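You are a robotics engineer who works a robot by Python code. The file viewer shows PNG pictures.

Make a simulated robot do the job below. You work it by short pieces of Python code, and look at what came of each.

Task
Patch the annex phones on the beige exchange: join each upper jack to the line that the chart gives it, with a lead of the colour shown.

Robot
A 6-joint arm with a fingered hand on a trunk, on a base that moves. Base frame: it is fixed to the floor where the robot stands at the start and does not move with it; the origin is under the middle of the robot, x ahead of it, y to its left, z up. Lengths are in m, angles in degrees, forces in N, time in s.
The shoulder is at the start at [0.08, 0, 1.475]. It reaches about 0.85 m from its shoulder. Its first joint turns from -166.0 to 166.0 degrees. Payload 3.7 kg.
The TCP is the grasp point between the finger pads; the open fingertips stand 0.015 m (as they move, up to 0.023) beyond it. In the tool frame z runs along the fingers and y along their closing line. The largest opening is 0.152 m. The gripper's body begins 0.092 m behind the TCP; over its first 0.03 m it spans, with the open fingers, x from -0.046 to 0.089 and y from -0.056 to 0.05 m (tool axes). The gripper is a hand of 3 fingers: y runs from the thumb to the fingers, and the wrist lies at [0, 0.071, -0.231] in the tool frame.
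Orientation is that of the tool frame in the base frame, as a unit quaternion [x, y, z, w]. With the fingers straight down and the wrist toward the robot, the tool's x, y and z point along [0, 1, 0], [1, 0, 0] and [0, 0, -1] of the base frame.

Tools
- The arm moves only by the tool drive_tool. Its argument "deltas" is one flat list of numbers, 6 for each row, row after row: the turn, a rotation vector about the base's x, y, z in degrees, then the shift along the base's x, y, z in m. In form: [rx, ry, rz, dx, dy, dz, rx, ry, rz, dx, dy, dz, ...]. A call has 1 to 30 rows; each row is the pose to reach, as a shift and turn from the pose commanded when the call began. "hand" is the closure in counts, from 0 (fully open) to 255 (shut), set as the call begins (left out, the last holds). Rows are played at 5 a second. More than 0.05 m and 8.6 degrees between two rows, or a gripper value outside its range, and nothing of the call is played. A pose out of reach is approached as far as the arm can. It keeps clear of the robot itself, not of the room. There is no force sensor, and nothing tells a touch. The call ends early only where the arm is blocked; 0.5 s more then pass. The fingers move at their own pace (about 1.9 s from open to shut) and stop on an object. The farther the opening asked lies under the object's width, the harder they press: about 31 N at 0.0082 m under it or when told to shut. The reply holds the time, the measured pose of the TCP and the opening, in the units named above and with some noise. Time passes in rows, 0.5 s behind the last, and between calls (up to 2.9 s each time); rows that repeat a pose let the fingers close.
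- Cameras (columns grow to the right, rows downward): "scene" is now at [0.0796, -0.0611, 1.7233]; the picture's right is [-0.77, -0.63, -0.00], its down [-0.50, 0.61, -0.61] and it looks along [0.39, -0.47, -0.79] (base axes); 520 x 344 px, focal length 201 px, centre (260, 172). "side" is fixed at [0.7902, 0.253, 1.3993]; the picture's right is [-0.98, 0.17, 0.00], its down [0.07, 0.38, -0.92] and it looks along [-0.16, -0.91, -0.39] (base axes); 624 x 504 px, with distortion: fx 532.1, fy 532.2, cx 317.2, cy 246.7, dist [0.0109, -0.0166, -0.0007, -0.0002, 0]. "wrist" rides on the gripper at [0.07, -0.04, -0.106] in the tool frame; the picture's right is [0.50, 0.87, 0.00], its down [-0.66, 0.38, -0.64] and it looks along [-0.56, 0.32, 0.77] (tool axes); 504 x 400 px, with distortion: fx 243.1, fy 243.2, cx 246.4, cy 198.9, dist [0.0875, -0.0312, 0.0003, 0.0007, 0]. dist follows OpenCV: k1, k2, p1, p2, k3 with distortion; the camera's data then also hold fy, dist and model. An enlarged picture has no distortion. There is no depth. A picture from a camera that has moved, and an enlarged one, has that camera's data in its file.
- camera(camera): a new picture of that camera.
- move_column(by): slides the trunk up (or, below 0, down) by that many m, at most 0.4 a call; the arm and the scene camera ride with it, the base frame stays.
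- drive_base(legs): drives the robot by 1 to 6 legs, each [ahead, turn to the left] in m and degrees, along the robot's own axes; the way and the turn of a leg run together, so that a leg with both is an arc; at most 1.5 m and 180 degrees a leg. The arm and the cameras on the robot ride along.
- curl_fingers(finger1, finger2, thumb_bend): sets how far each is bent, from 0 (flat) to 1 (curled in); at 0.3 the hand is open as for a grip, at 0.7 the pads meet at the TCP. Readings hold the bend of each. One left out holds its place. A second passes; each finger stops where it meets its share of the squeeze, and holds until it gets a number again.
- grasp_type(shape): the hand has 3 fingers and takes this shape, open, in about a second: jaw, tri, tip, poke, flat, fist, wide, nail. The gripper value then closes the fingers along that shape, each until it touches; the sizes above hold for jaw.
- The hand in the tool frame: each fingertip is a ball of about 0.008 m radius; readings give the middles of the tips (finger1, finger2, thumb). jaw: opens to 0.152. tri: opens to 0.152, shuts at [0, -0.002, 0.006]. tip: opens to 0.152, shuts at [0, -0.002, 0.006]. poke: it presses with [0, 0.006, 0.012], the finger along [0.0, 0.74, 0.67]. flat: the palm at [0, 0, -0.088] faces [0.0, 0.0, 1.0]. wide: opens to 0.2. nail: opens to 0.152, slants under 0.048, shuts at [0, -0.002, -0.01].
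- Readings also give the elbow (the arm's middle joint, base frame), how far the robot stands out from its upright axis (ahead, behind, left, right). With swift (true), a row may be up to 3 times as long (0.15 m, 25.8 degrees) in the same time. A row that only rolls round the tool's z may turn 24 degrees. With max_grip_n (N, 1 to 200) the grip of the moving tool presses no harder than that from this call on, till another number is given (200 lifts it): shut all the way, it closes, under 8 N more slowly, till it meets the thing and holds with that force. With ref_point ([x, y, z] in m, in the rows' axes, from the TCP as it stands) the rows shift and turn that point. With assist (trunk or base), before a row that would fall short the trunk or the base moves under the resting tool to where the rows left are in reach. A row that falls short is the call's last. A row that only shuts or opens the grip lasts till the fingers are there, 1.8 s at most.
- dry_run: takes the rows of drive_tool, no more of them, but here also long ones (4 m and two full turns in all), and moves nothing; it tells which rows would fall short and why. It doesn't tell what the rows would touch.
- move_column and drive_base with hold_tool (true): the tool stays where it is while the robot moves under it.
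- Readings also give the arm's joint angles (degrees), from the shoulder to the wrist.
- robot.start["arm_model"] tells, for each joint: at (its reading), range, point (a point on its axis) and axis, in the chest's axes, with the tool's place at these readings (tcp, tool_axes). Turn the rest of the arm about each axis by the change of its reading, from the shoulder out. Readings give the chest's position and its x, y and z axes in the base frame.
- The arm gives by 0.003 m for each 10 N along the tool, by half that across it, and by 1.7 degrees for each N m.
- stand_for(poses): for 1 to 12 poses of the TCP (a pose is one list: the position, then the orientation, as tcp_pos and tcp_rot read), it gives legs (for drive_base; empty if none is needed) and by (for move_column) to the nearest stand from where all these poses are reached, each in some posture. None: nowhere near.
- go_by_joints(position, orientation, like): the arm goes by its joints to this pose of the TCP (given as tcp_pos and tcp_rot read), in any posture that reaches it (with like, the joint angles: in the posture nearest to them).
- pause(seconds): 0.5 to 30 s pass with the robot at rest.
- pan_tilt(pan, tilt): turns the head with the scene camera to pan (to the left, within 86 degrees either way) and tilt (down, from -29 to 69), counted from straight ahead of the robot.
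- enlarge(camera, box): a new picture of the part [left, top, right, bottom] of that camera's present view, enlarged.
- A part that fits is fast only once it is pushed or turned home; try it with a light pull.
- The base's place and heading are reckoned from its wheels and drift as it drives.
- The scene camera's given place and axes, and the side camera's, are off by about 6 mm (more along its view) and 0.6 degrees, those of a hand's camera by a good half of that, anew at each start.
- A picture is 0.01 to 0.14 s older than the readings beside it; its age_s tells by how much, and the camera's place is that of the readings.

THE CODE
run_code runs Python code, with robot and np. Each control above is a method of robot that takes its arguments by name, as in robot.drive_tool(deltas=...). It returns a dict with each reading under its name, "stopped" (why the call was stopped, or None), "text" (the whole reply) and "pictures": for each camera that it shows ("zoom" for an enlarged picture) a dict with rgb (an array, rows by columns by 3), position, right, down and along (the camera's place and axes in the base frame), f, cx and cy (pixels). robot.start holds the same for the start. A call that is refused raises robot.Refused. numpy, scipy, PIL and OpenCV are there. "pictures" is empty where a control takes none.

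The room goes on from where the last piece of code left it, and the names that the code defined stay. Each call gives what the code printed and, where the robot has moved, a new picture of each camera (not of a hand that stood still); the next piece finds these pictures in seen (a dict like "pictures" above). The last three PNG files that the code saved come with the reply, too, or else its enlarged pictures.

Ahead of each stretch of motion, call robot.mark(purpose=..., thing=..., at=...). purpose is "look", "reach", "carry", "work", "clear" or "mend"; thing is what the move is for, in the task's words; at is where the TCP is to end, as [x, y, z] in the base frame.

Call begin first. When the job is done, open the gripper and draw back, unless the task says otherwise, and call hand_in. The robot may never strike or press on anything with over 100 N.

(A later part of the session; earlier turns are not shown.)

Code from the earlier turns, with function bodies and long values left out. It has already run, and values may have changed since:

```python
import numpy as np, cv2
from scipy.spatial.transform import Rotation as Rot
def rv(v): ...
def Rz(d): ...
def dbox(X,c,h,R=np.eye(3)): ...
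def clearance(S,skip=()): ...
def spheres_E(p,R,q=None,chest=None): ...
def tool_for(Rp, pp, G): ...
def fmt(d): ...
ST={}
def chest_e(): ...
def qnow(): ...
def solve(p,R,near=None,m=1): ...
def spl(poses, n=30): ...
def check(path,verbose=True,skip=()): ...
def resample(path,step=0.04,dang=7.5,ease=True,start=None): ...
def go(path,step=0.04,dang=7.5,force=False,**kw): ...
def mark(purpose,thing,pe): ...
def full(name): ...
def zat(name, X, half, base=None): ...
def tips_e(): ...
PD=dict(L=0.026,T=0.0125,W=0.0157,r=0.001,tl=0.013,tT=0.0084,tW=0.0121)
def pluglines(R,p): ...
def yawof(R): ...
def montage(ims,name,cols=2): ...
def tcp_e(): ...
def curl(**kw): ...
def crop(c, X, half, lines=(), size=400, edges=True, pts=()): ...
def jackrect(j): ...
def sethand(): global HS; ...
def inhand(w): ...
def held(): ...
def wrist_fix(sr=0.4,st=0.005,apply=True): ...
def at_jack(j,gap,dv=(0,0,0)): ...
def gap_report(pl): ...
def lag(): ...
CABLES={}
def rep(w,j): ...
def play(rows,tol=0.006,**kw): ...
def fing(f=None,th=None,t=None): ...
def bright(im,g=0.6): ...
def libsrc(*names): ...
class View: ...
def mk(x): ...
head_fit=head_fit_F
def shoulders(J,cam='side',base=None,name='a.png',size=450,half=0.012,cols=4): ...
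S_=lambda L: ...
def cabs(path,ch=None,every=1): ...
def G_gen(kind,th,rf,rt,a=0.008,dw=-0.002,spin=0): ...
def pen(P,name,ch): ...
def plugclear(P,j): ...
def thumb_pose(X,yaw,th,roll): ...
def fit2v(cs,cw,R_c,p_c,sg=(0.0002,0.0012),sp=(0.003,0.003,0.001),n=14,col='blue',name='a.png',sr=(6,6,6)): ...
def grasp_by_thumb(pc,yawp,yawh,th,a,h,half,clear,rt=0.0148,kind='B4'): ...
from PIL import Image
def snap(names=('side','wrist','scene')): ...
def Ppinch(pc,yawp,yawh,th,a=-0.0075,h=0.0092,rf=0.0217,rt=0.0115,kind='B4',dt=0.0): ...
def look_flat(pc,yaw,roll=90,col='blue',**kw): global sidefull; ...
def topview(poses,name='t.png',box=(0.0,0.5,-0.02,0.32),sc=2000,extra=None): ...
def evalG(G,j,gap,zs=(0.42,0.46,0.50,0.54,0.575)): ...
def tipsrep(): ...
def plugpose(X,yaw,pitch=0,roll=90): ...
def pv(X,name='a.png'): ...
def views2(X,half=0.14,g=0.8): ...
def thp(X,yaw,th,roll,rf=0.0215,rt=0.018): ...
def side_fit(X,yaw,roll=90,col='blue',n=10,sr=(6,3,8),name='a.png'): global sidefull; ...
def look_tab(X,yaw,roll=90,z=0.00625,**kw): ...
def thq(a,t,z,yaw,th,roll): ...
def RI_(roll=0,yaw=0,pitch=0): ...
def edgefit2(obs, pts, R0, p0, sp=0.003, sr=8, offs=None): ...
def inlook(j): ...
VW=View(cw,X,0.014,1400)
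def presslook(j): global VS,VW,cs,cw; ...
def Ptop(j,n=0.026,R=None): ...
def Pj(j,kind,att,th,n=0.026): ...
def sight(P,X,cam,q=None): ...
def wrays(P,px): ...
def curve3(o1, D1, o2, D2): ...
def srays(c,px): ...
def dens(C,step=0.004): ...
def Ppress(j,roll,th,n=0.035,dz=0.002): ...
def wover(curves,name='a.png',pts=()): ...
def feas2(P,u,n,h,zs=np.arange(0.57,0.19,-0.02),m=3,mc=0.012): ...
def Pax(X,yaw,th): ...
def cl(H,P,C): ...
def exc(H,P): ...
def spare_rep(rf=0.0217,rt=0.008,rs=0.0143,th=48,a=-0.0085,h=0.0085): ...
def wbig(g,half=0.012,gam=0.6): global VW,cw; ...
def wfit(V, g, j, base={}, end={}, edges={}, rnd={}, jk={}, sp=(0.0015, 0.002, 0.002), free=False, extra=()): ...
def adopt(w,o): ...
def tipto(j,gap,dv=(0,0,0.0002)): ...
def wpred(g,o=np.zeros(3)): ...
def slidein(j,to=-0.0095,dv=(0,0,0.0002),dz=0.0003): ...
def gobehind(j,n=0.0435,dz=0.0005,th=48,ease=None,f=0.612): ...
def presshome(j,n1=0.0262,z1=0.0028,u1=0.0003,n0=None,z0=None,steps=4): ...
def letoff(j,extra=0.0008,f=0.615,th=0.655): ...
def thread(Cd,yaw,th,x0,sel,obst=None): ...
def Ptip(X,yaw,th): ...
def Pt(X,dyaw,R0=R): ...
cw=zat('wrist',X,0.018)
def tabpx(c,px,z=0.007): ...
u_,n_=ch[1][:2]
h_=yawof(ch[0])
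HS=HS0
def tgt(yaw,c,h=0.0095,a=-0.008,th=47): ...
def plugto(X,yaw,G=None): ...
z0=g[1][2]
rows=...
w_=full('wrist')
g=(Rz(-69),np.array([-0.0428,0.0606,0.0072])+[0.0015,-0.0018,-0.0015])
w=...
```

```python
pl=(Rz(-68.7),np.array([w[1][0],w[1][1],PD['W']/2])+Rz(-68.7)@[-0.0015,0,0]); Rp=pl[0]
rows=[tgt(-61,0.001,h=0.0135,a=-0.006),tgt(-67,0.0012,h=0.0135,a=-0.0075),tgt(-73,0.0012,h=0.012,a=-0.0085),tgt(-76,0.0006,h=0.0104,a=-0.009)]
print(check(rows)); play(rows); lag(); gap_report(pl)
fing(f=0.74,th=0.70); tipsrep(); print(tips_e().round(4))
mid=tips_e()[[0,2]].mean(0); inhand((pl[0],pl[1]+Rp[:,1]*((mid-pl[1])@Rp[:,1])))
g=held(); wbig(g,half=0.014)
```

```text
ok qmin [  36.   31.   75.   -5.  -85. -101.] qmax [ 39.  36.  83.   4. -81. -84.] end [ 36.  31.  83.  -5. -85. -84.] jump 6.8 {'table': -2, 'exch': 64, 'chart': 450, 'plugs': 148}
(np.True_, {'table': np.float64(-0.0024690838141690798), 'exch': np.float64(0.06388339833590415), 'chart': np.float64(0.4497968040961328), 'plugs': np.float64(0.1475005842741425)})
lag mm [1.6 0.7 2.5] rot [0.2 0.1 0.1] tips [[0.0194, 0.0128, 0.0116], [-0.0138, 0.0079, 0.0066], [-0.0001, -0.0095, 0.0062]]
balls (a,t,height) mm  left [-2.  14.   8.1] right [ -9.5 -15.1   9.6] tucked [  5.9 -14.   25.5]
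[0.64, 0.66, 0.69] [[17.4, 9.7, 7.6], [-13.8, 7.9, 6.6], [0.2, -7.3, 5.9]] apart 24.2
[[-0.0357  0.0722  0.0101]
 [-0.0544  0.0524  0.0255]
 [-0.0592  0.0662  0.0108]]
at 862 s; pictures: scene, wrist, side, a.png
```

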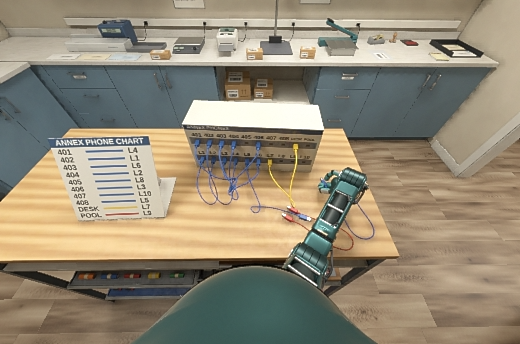

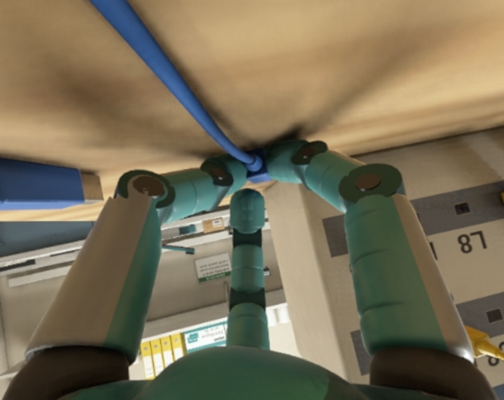

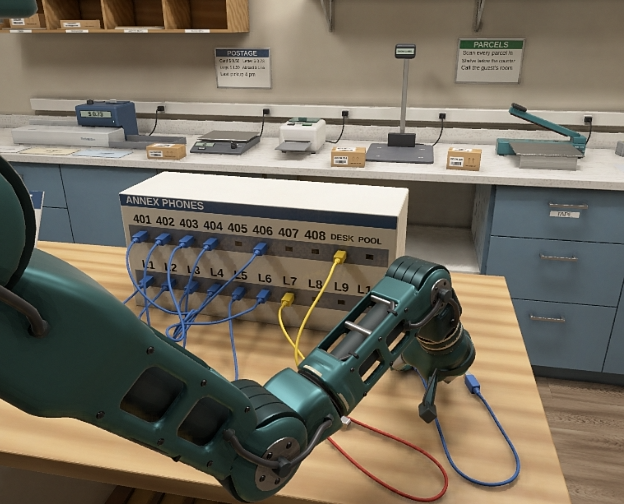

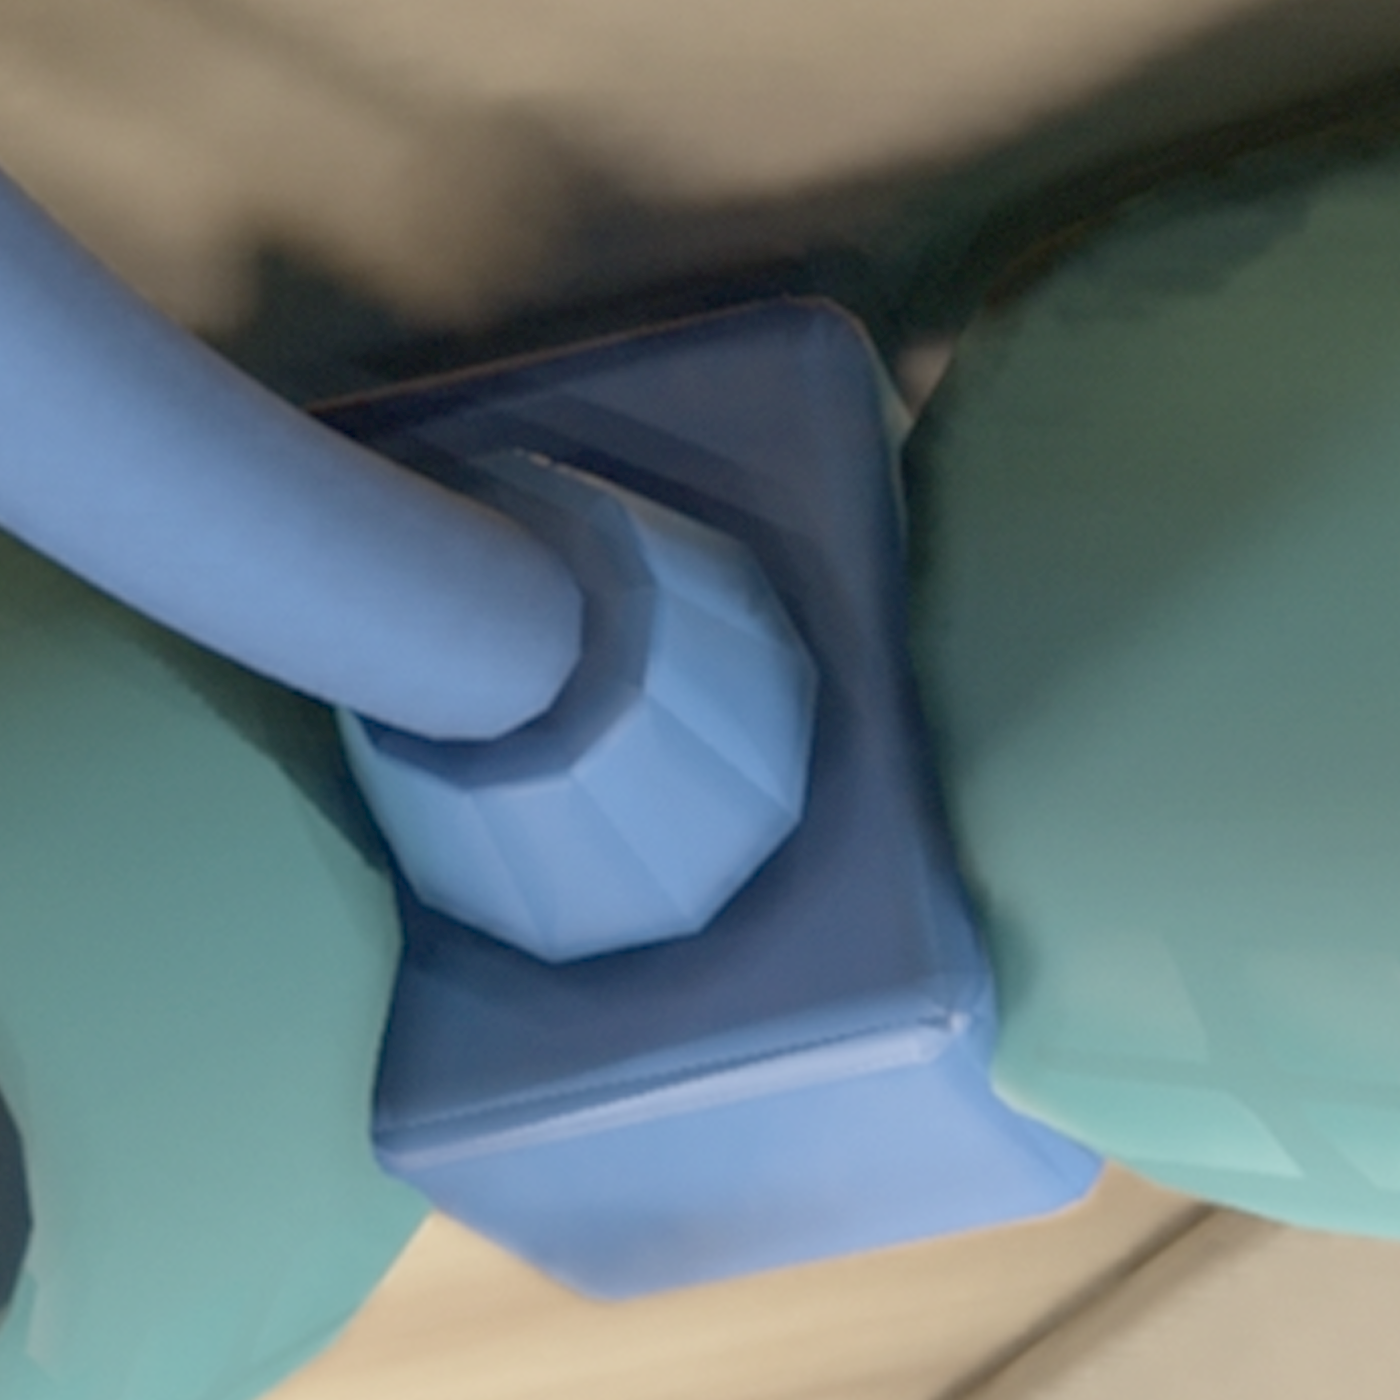

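```python
w,o=wfit(VW,(Rz(6)@g[0],g[1]),'L8',base={2:(700,932),3:(555,962),4:(417,902),1:(803,815),0:(819,677),-1:(753,547)},end={2:(572,768),3:(467,790),4:(383,752),1:(645,692),0:(654,590),-1:(622,497)},edges={'-0-':[(350,400),(760,302)],'+0+':[(650,1296),(1040,1215)],'0-+':[(450,1224),(570,1288)]},sp=(0.002,0.003,0.002))
print(yawof(w[0]),w[1],Rot.from_matrix(Rz(yawof(w[0])).T@w[0]).as_rotvec(degrees=True).round(1))
inhand(w)
for gap in (0.03,0.008,-0.009):
    P=at_jack('L8',gap); q=solve(*P,m=0)
    print(gap,None if q is None else q.round(), fmt(clearance(spheres_E(*P,q,chest_e()))), feas2(P,u_,n_,h_,mc=0.006))
```

```text
res [-0.0, -0.0, 0.2, 0.1, 2.1, 0.1, -0.4, 1.8, 0.6, -0.5, -0.4, 0.1, 0.3, 0.5, 0.9, 0.5, -1.4, -0.6, 0.1, -0.2, 1.4, -0.9, -3.0, -0.4, 0.6, -0.9, 0.9, 0.0, 0.7, -1.0]
cam off [ 0.02 -0.04 -0.06] boot [4.37 2.88 9.69] sd [0.3 0.1 0.2 0.6 0.4 0.3]
   tip-jack [-171.38   38.21  -52.74] angles [-87.1  14.1  14.1]
   pinch in plug [[-5.2, 12.7, 0.0], [-6.8, -11.4, 1.6]]
-71.93499006794988 [-0.0462  0.0633  0.0096] [ 2.1 -0.3  0. ]
0.03 [  37.   33.   57.   61. -106.  -45.] {'table': 14, 'exch': 40, 'chart': 422, 'plugs': 38} 35-47(40)
0.008 [  36.   38.   48.   60. -103.  -48.] {'table': 14, 'exch': 18, 'chart': 423, 'plugs': 31} 33-45(18)
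-0.009 [ 35.  43.  38.  59. -99. -52.] {'table': 14, 'exch': 1, 'chart': 424, 'plugs': 31} 31-43(1)
at 862 s; pictures: none, as the robot has not moved
```

```python
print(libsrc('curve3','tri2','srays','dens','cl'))
b,fh=head_fit(); hb=b.moved(*fh); sidefull=full('side')
ctr=np.array([0.13,0.12,0.06])
cH=zat('scene',ctr,0.17,hb).moved(*fh); cS=zat('side',ctr,0.17,sidefull)
VH=View(cH,ctr,0.16,900); VS_=View(cS,ctr,0.16,900)
montage([bright(crop(cH,ctr,0.16,size=900,edges=False),0.8),bright(crop(cS,ctr,0.16,size=900,edges=False),0.8)],'a.png')
```

```text
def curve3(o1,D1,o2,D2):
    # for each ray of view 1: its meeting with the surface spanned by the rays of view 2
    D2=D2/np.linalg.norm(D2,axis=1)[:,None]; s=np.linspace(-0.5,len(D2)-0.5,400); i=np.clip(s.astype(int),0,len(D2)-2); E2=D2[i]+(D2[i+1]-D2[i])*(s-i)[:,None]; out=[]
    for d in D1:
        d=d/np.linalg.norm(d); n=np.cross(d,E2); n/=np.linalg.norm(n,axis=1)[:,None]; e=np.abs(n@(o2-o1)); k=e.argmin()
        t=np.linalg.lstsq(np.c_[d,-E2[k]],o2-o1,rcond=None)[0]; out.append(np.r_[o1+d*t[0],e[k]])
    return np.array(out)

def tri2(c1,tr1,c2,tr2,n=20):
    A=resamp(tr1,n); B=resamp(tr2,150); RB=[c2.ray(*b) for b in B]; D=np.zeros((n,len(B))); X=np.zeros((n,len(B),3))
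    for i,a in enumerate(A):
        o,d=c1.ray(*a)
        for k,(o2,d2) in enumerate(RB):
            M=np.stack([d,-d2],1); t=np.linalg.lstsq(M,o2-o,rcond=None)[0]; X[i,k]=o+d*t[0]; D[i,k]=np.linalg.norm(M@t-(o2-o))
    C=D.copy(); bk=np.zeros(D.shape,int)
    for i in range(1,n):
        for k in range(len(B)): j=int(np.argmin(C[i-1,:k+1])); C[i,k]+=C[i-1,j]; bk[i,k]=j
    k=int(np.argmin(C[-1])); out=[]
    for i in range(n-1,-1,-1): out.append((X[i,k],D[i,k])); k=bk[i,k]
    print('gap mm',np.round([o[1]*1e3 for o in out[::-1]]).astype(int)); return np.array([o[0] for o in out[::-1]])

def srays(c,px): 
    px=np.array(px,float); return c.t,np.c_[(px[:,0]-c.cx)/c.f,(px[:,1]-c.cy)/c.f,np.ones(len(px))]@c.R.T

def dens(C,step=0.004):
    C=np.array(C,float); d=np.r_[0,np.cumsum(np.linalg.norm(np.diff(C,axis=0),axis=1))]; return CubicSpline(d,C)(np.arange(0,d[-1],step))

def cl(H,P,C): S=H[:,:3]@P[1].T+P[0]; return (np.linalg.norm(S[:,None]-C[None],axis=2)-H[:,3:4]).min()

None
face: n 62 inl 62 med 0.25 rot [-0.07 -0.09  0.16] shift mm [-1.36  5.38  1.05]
at 862 s; pictures: a.png
```

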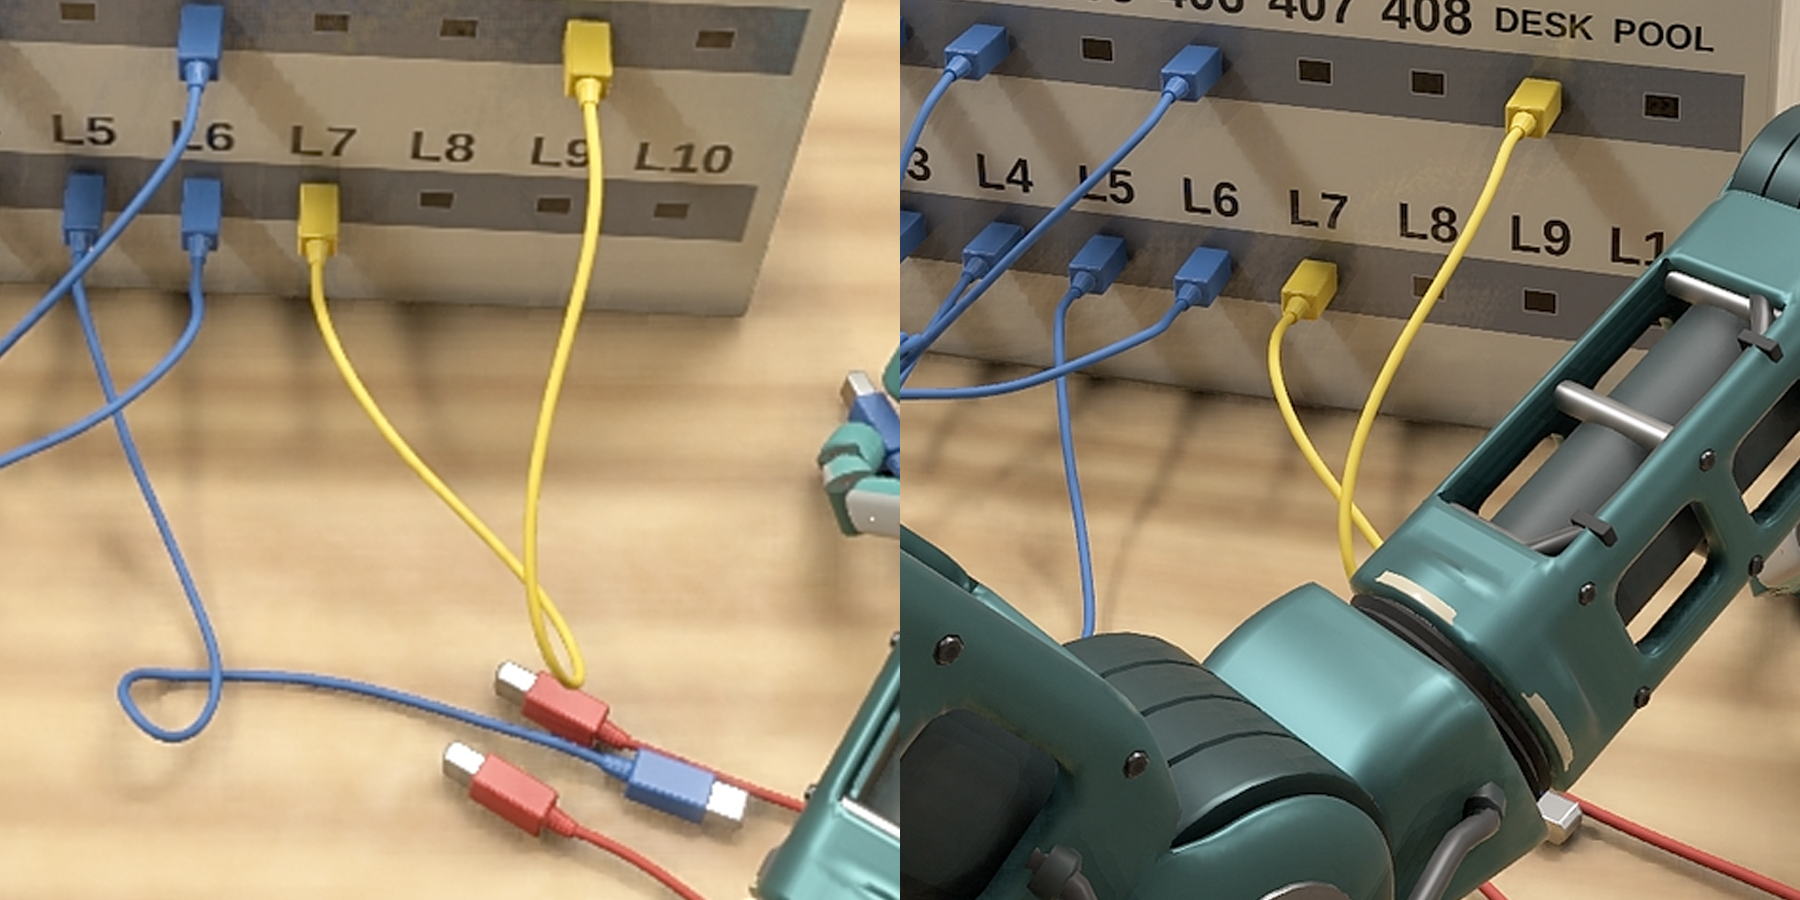

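```python
print([m for m in dir(VH) if not m.startswith('_')])
def vr(V,px):
    R_=[V.ray(*q) for q in px]; return np.ravel(R_[0][0]),np.array([np.ravel(r[1]) for r in R_])
o1,D1=vr(VS_,[(620,135),(590,200),(545,280),(490,365),(450,460),(445,530),(455,580)]); o2,D2=vr(VH,[(590,105),(597,180),(575,300),(545,400),(530,520),(533,600),(550,660),(572,686)])
Cd=curve3(o1,D1,o2,D2); print(Cd.round(3))
o1,D1=vr(VS_,[(390,318),(375,360),(390,420),(440,495),(480,545)]); o2,D2=vr(VH,[(317,265),(325,325),(380,420),(450,497),(520,572),(570,635),(581,672)])
Cl=curve3(o1,D1,o2,D2); print(Cl.round(3))
```

```text
['X', 'c', 'half', 'img', 'k', 'proj', 'ray', 'size', 'uv']
[[0.088 0.036 0.151 0.   ]
 [0.089 0.078 0.144 0.   ]
 [0.097 0.114 0.129 0.   ]
 [0.106 0.15  0.115 0.   ]
 [0.109 0.186 0.1   0.   ]
 [0.106 0.204 0.085 0.   ]
 [0.101 0.21  0.072 0.   ]]
[[ 0.179  0.039  0.063  0.   ]
 [ 0.173  0.075  0.065  0.   ]
 [ 0.137  0.164  0.097  0.   ]
 [ 0.109  0.199  0.095  0.   ]
 [ 0.149  0.021 -0.049  0.   ]]
at 862 s; pictures: none, as the robot has not moved
```

```python
CABLES['Y']=dens(np.r_[Cd[:,:3],[[0.096,0.2,0.05],[0.11,0.17,0.037],[0.15,0.11,0.042],[0.173,0.072,0.055],[0.179,0.04,0.0625]]])
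Pg=at_jack('L8',0.009); p,R_=tcp_e(); v=Rot.from_matrix(Pg[1]@R_.T).as_rotvec(); g=held()
def via(X,k): Rr=rv(v*k)@R_; return (np.array(X,float)-Rr@ST['G'][1],Rr)
way=[via(g[1]+[0.001,0,0.012],0.02),via([-0.036,0.066,0.055],0.3),via([0.0,0.066,0.078],0.7),via([0.055,0.056,0.07],0.97),via([0.105,0.046,0.064],1.0),via([0.128,0.040,0.0628],1),Pg]
path=spl(way,n=8); ok,best=check(path)
print([round(1e3*cl(HS[:-2],P,CABLES['Y'])) for P in path[::4]])
print([fmt(clearance(spheres_E(*P,solve(*P,m=-2),chest_e()))) for P in way])
```

```text
ok qmin [  36.   32.   31.   -4. -108.  -84.] qmax [ 46.  50.  85.  60. -87. -48.] end [  36.   38.   48.   60. -103.  -48.] jump 2.4 {'table': 11, 'exch': 19, 'chart': 423, 'plugs': 31}
[126, 120, 115, 112, 110, 107, 101, 94, 86, 77, 66, 54, 35, 20]
[{'table': 14, 'exch': 67, 'chart': 454, 'plugs': 148}, {'table': 36, 'exch': 67, 'chart': 493, 'plugs': 125}, {'table': 37, 'exch': 51, 'chart': 517, 'plugs': 92}, {'table': 22, 'exch': 40, 'chart': 502, 'plugs': 61}, {'table': 16, 'exch': 30, 'chart': 451, 'plugs': 52}, {'table': 15, 'exch': 24, 'chart': 428, 'plugs': 37}, {'table': 14, 'exch': 19, 'chart': 423, 'plugs': 31}]
at 862 s; pictures: none, as the robot has not moved
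```

```python
OBJ=[(np.array([0.105,0.226,0.007]),-31),(np.array([0.085,0.192,0.007]),-31),(np.array([0.05,0.22,0.007]),161),(np.array([-0.14,0.1,0.007]),-68)]
def objclear(path):
    q=qnow(); out=[]
    for P in path:
        q=solve(*P,near=q,m=-2); S=spheres_E(*P,q,chest_e()); i=(S[:,2]-S[:,3]).argmin()
        out.append([round(1e3*(dbox(S[:,:3],c,np.array([0.026,0.0072,0.0072]),Rz(y))-S[:,3]).min()) for c,y in OBJ]+[i-len(HS),S[i].round(3).tolist()])
    return out
for o in objclear(path[::5]+[at_jack('L8',-0.008)]): print(o)
```

```text
[116, 105, 85, 26, np.int64(-36), [-0.035, 0.072, 0.019, 0.008]]
[131, 115, 90, 35, np.int64(-11), [-0.071, 0.082, 0.037, 0.01]]
[143, 123, 93, 42, np.int64(-11), [-0.067, 0.085, 0.044, 0.01]]
[143, 123, 94, 48, np.int64(-15), [-0.084, 0.114, 0.048, 0.012]]
[140, 120, 93, 58, np.int64(-15), [-0.074, 0.116, 0.049, 0.012]]
[134, 115, 90, 71, np.int64(-15), [-0.059, 0.118, 0.05, 0.012]]
[126, 108, 85, 77, np.int64(-15), [-0.041, 0.119, 0.05, 0.012]]
[114, 97, 77, 77, np.int64(-15), [-0.02, 0.12, 0.046, 0.012]]
[96, 78, 66, 68, np.int64(-15), [0.01, 0.118, 0.039, 0.012]]
[77, 60, 58, 64, np.int64(-15), [0.043, 0.113, 0.034, 0.012]]
[63, 45, 48, 75, np.int64(-15), [0.082, 0.106, 0.029, 0.012]]
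[57, 36, 47, 84, np.int64(-15), [0.119, 0.094, 0.026, 0.012]]
[65, 49, 62, 78, np.int64(-15), [0.119, 0.077, 0.026, 0.012]]
at 862 s; pictures: none, as the robot has not moved
```

```python
mark('carry','blue lead for 405-L8: plug to jack L8',Pg[0])
go(path,step=0.022,dang=6); lag(); tipsrep(); wrist_fix(); g=held(); rep(g,'L8'); wbig(g,half=0.014)
cs=zat('side',g[1]+g[0][:,0]*0.015,0.03)
Image.fromarray(bright(crop(cs,g[1]+g[0][:,0]*0.015,0.025,pluglines(*g)+jackrect('L8'),size=900,edges=False),0.6)).save('b.png')
```

```text
ok qmin [  36.   32.   31.   -4. -108.  -84.] qmax [ 46.  50.  85.  60. -87. -48.] end [  36.   38.   48.   60. -103.  -48.] jump 2.4 {'table': 11, 'exch': 19, 'chart': 423, 'plugs': 31}
lag mm [ 1.7 -2.  -2.4] rot [-0.1  0.   0.5] tips [[0.0174, 0.0097, 0.0076], [-0.0138, 0.0079, 0.0066], [-0.0004, -0.0081, 0.0059]]
[0.64, 0.66, 0.69] [[17.4, 9.7, 7.6], [-13.8, 7.9, 6.6], [-0.4, -8.1, 5.9]] apart 25.2
face: n 13 inl 13 med 0.57 rot [-0.21 -0.09  0.29] shift mm [ 0.4  -1.69 -2.32]
   tip-jack [ 1.24  7.38 -1.69] angles [0.1 0.3 0.2]
at 867 s; pictures: scene, wrist, side, a.png, b.png
```

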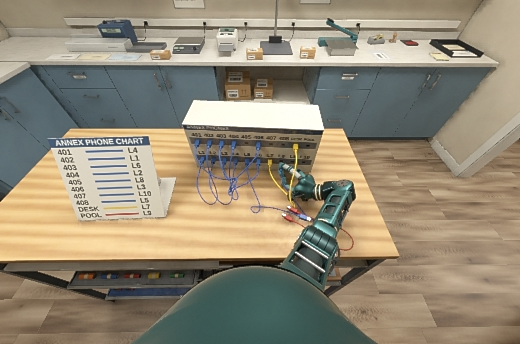

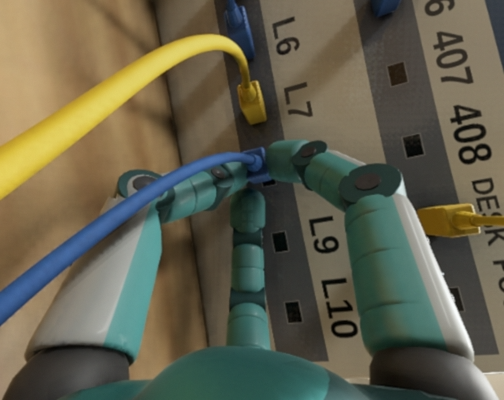

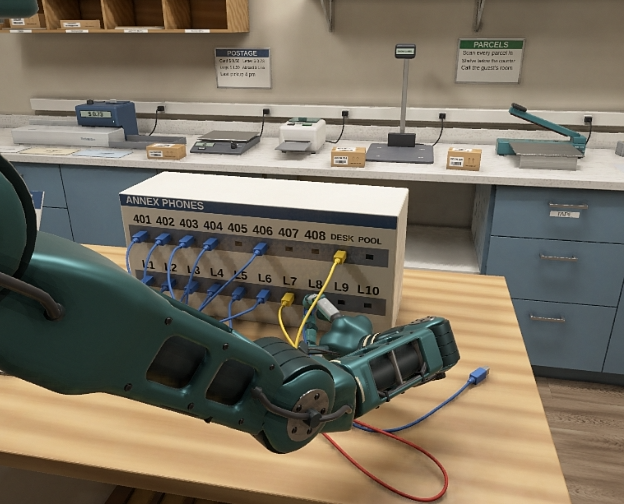

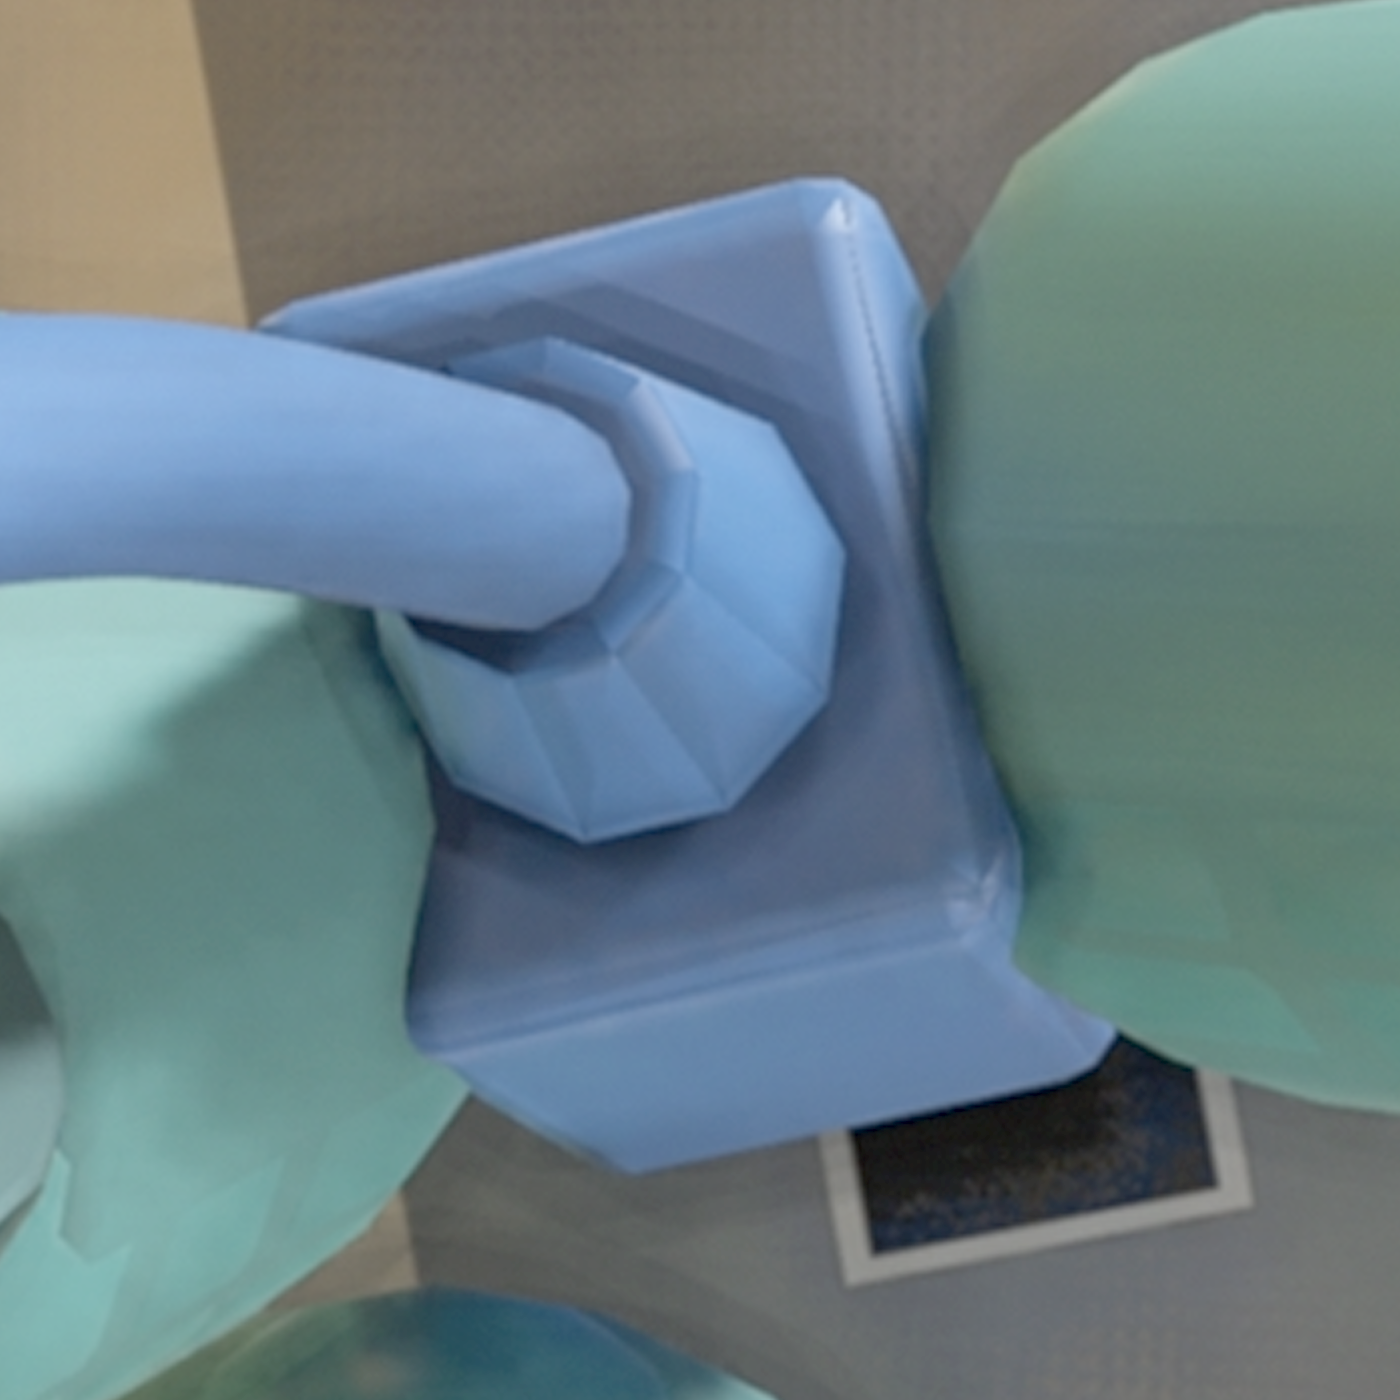

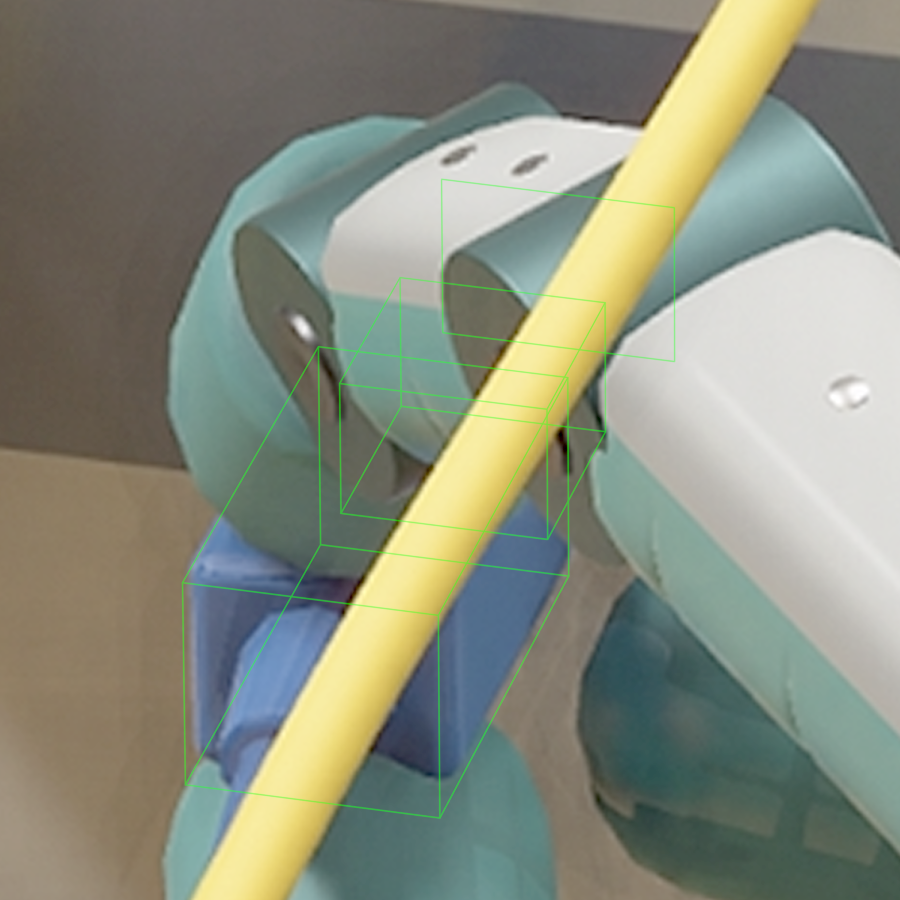

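```python
VS=View(cs,g[1]+g[0][:,0]*0.015,0.025,900)
args=dict(base={2:(727,808),3:(585,843),4:(452,781),1:(828,692),0:(846,552),-1:(777,424)},end={2:(614,655),3:(513,678),4:(420,640),1:(686,574),0:(696,471),-1:(645,380),-2:(555,338)},edges={'-0-':[(330,293),(770,186)],'+0+':[(670,1168),(1040,1086)],'0-+':[(480,1090),(600,1155)]},jk={(-1,-1,0):(873,1257),(-1,-1,1):(848,1287),(-1,1,0):(1217,1188),(-1,1,1):(1253,1206)},sp=(0.0015,0.002,0.002))
w1,o1_=wfit(VW,g,'L8',**args)
w,o=wfit(VW,g,'L8',**args,extra=[(VS,'-0-',[(190,600),(196,730)]),(VS,'0-+',[(470,750),(550,605)]),(VS,'--0',[(385,765),(430,776)])])
montage([bright(crop(cw,g[1]-g[0][:,0]*0.003,0.014,pluglines(w[0],w[1]-o)+[[a-o for a in l] for l in jackrect('L8')],size=900,edges=False),0.6),bright(crop(cs,g[1]+g[0][:,0]*0.015,0.025,pluglines(*w)+jackrect('L8'),size=900,edges=False),0.6)],'a.png')
```

```text
res [1.3, -0.3, 1.3, -1.1, 1.9, 0.0, 0.9, 1.2, 0.7, -0.2, 0.2, 0.5, -0.5, -0.2, -0.8, -0.1, -1.1, -0.9, -0.7, 0.2, -0.0, -0.3, -0.0, -0.1, -1.2, 0.2, -0.2, -0.5, 1.6, 0.7, -0.9, -1.7, -1.3, -0.2, -0.5, 0.4, 1.2, -0.5, 0.4, 0.4]
cam off [-0.01  0.17 -0.14] boot [4.36 2.91 9.47] sd [0.3 0.1 0.2 0.6 0.1 0.1]
   tip-jack [ 1.52  7.5  -1.85] angles [-0.6  0.7  0. ]
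   pinch in plug [[-5.3, 12.6, 0.3], [-7.0, -12.5, 1.5]]
res [1.1, -0.8, 1.3, -1.5, 2.2, -0.1, 0.3, 0.8, 0.0, -0.3, -0.5, 0.7, -0.2, -0.8, -0.3, -0.6, -0.4, -1.2, -0.6, -0.3, -0.1, -0.6, -0.1, -0.1, -1.1, 0.5, -2.8, -2.5, 1.3, 1.0, 0.5, -1.6, -2.3, -0.4, -1.6, 0.2, 1.1, -0.9, 0.3, 0.1, -1.7, -1.0, 2.2, 2.9, -4.0, -1.9]
cam off [ 0.13 -1.41 -0.21] boot [4.4  2.94 9.39] sd [0.3 0.1 0.2 0.2 0.1 0.1]
   tip-jack [ 1.83  3.94 -2.22] angles [-0.9  0.3 -0. ]
   pinch in plug [[-7.3, 12.9, 0.7], [-8.9, -12.2, 1.8]]
at 867 s; pictures: a.png
```

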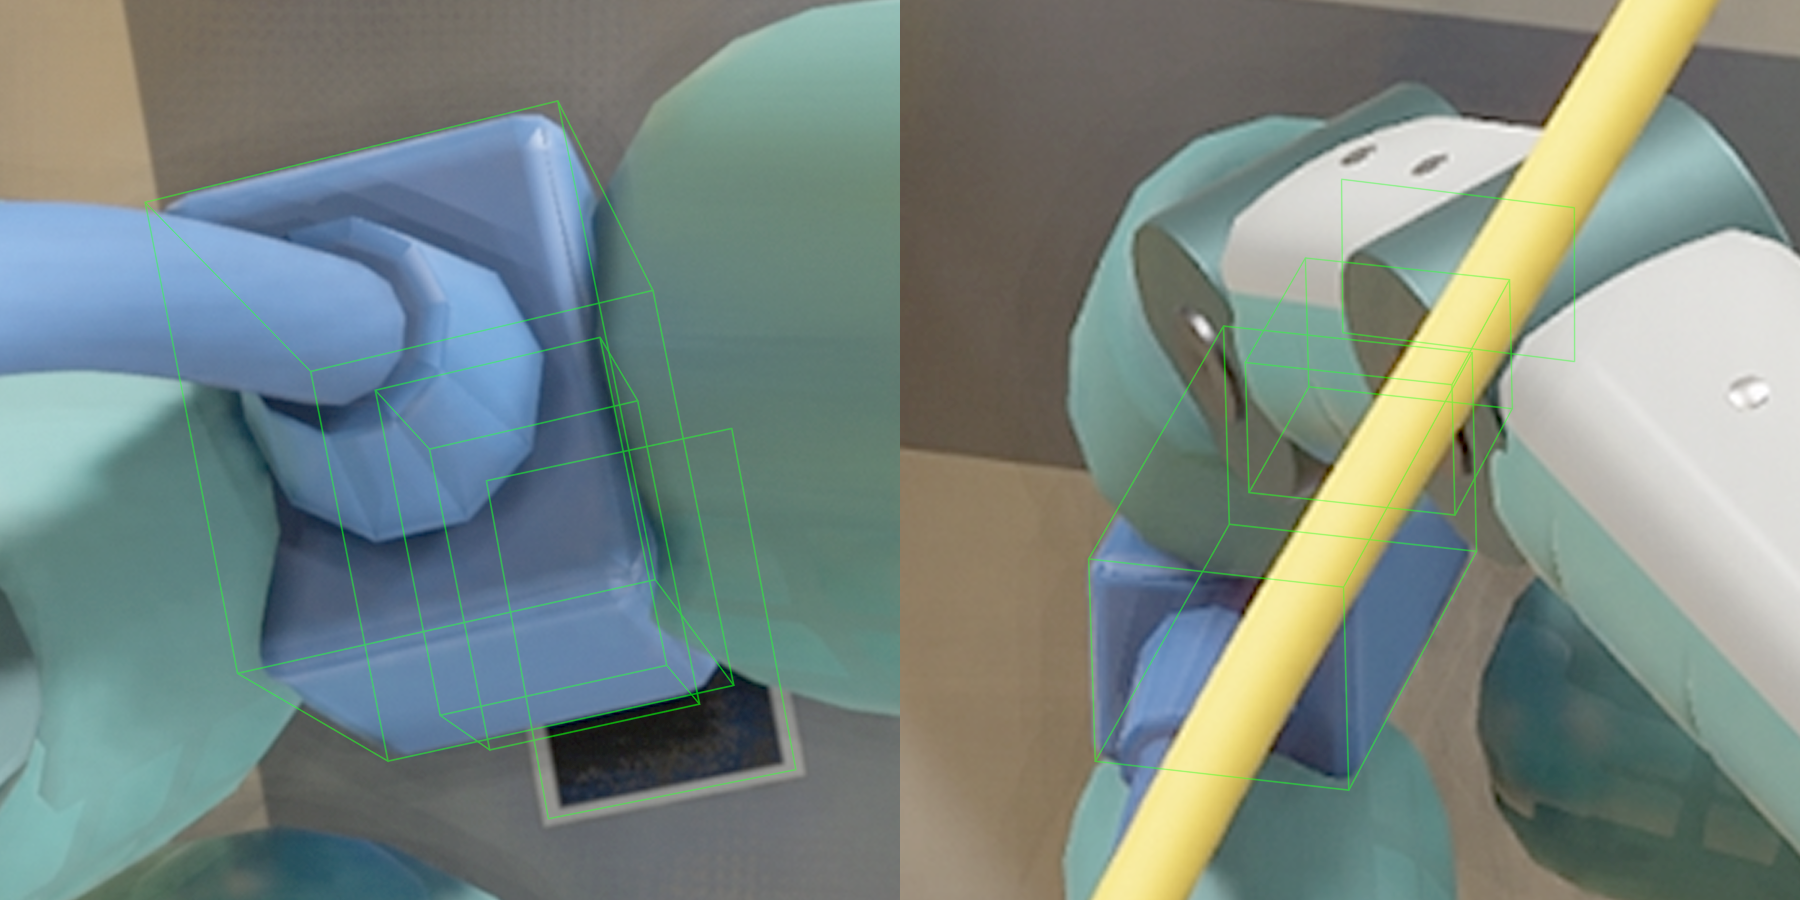

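```python
wrist_fix(); g=held(); rep(g,'L8'); lag()
cs2=zat('side',g[1]+g[0][:,0]*0.015,0.03); cw2=zat('wrist',g[1],0.02)
cH=zat('scene',g[1],0.03,hb).moved(hb.R,hb.t)
X=g[1]+g[0][:,0]*0.015
montage([bright(crop(cs2,X,0.025,pluglines(*g)+jackrect('L8'),size=800,edges=False),0.6),bright(crop(cH,X,0.03,pluglines(*g)+jackrect('L8'),size=800,edges=False),0.6)],'a.png')
shoulders(['L7','DESK','L9'],name='b.png')
```

```text
face: n 13 inl 13 med 0.58 rot [-0.06  0.    0.01] shift mm [-0.03 -0.08 -0.19]
   tip-jack [ 1.23  7.29 -1.71] angles [0.1 0.3 0.3]
lag mm [ 0.2 -0.  -0.1] rot [0.2 0.1 0.2] tips [[0.0174, 0.0097, 0.0076], [-0.0138, 0.0079, 0.0066], [-0.0004, -0.0081, 0.0059]]
at 867 s; pictures: a.png, b.png
```

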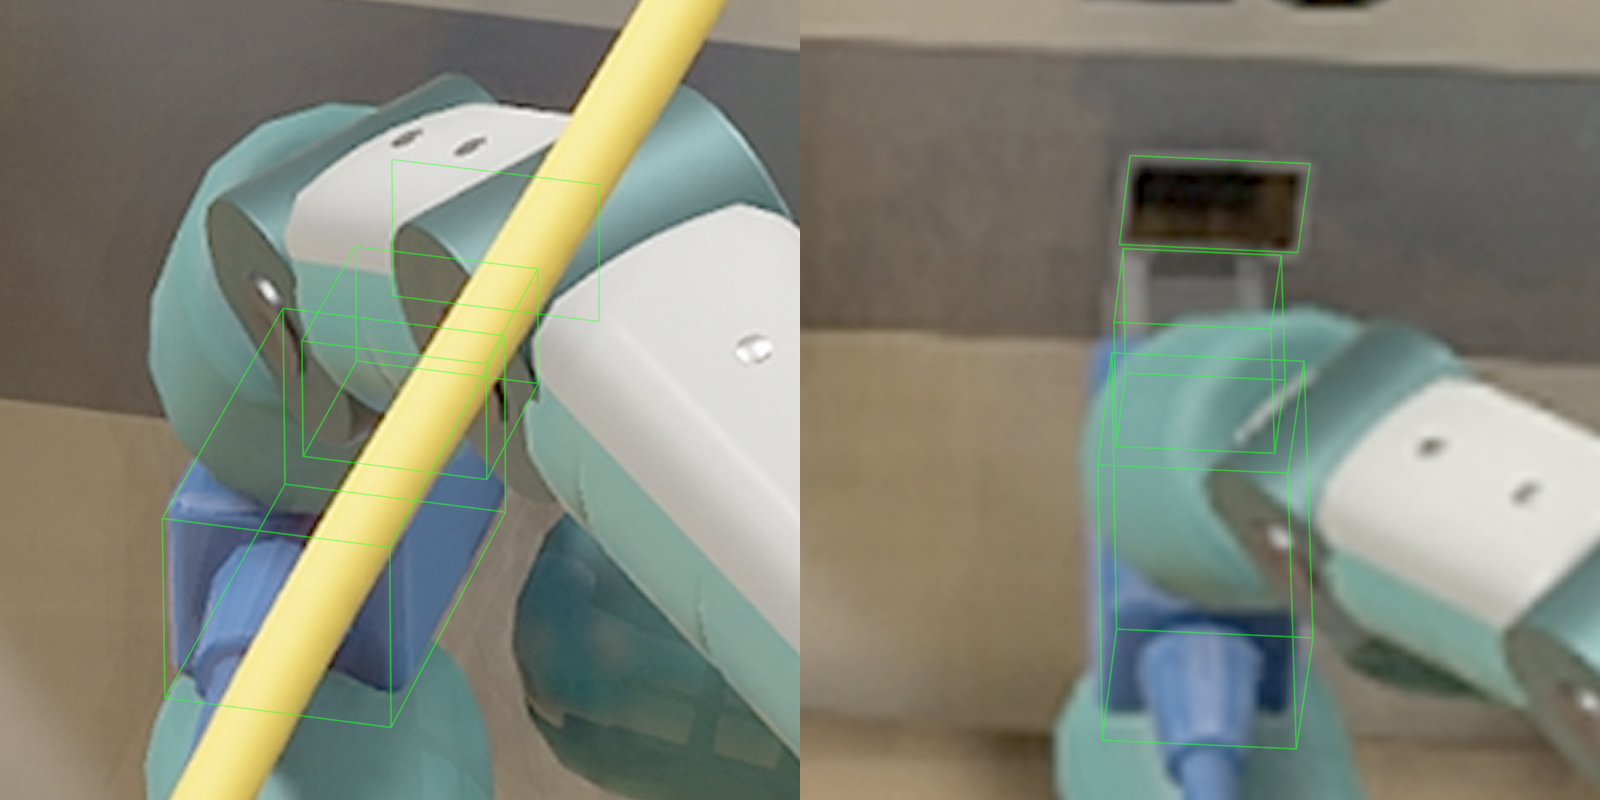

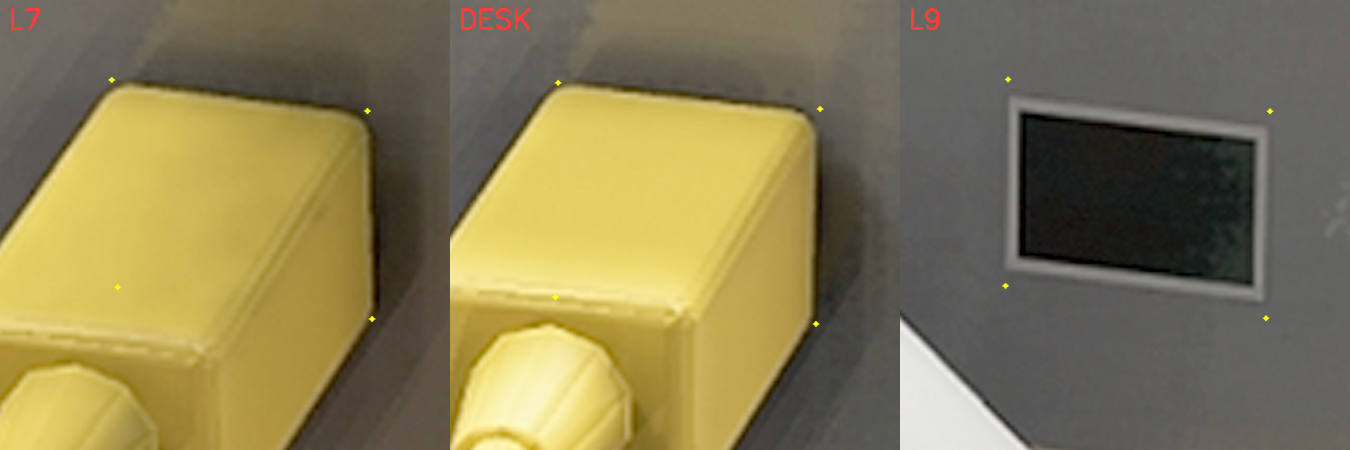

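```python
adopt((w[0],w[1]+[0,0.0005,0]),o); P=at_jack('L8',0.002,dv=(0,0,0.0002))
play(resample(spl([P],n=4),0.002,1.5)); lag(); g=held(); rep(g,'L8'); wbig(g,half=0.014)
X=g[1]+g[0][:,0]*0.015; cs=zat('side',X,0.03); VS=View(cs,X,0.025,900)
b,fh=head_fit(); hb=b.moved(*fh); cH=zat('scene',g[1],0.03,hb).moved(hb.R,hb.t); VH=View(cH,X,0.025,900)
montage([bright(crop(cs,X,0.025,pluglines(*g)+jackrect('L8'),size=900,edges=False),0.6),bright(crop(cH,X,0.025,pluglines(*g)+jackrect('L8'),size=900,edges=False),0.6)],'b.png')
```

```text
lag mm [-1.7  2.7  0.5] rot [ 0.2  0.5 -0.2] tips [[0.0174, 0.0097, 0.0076], [-0.0138, 0.0079, 0.0066], [-0.0004, -0.0081, 0.0059]]
   tip-jack [0.  2.  0.2] angles [-0.  0. -0.]
face: n 60 inl 60 med 0.22 rot [-0.07 -0.08  0.15] shift mm [-0.84  5.16  0.72]
at 868 s; pictures: scene, wrist, side, a.png, b.png
```

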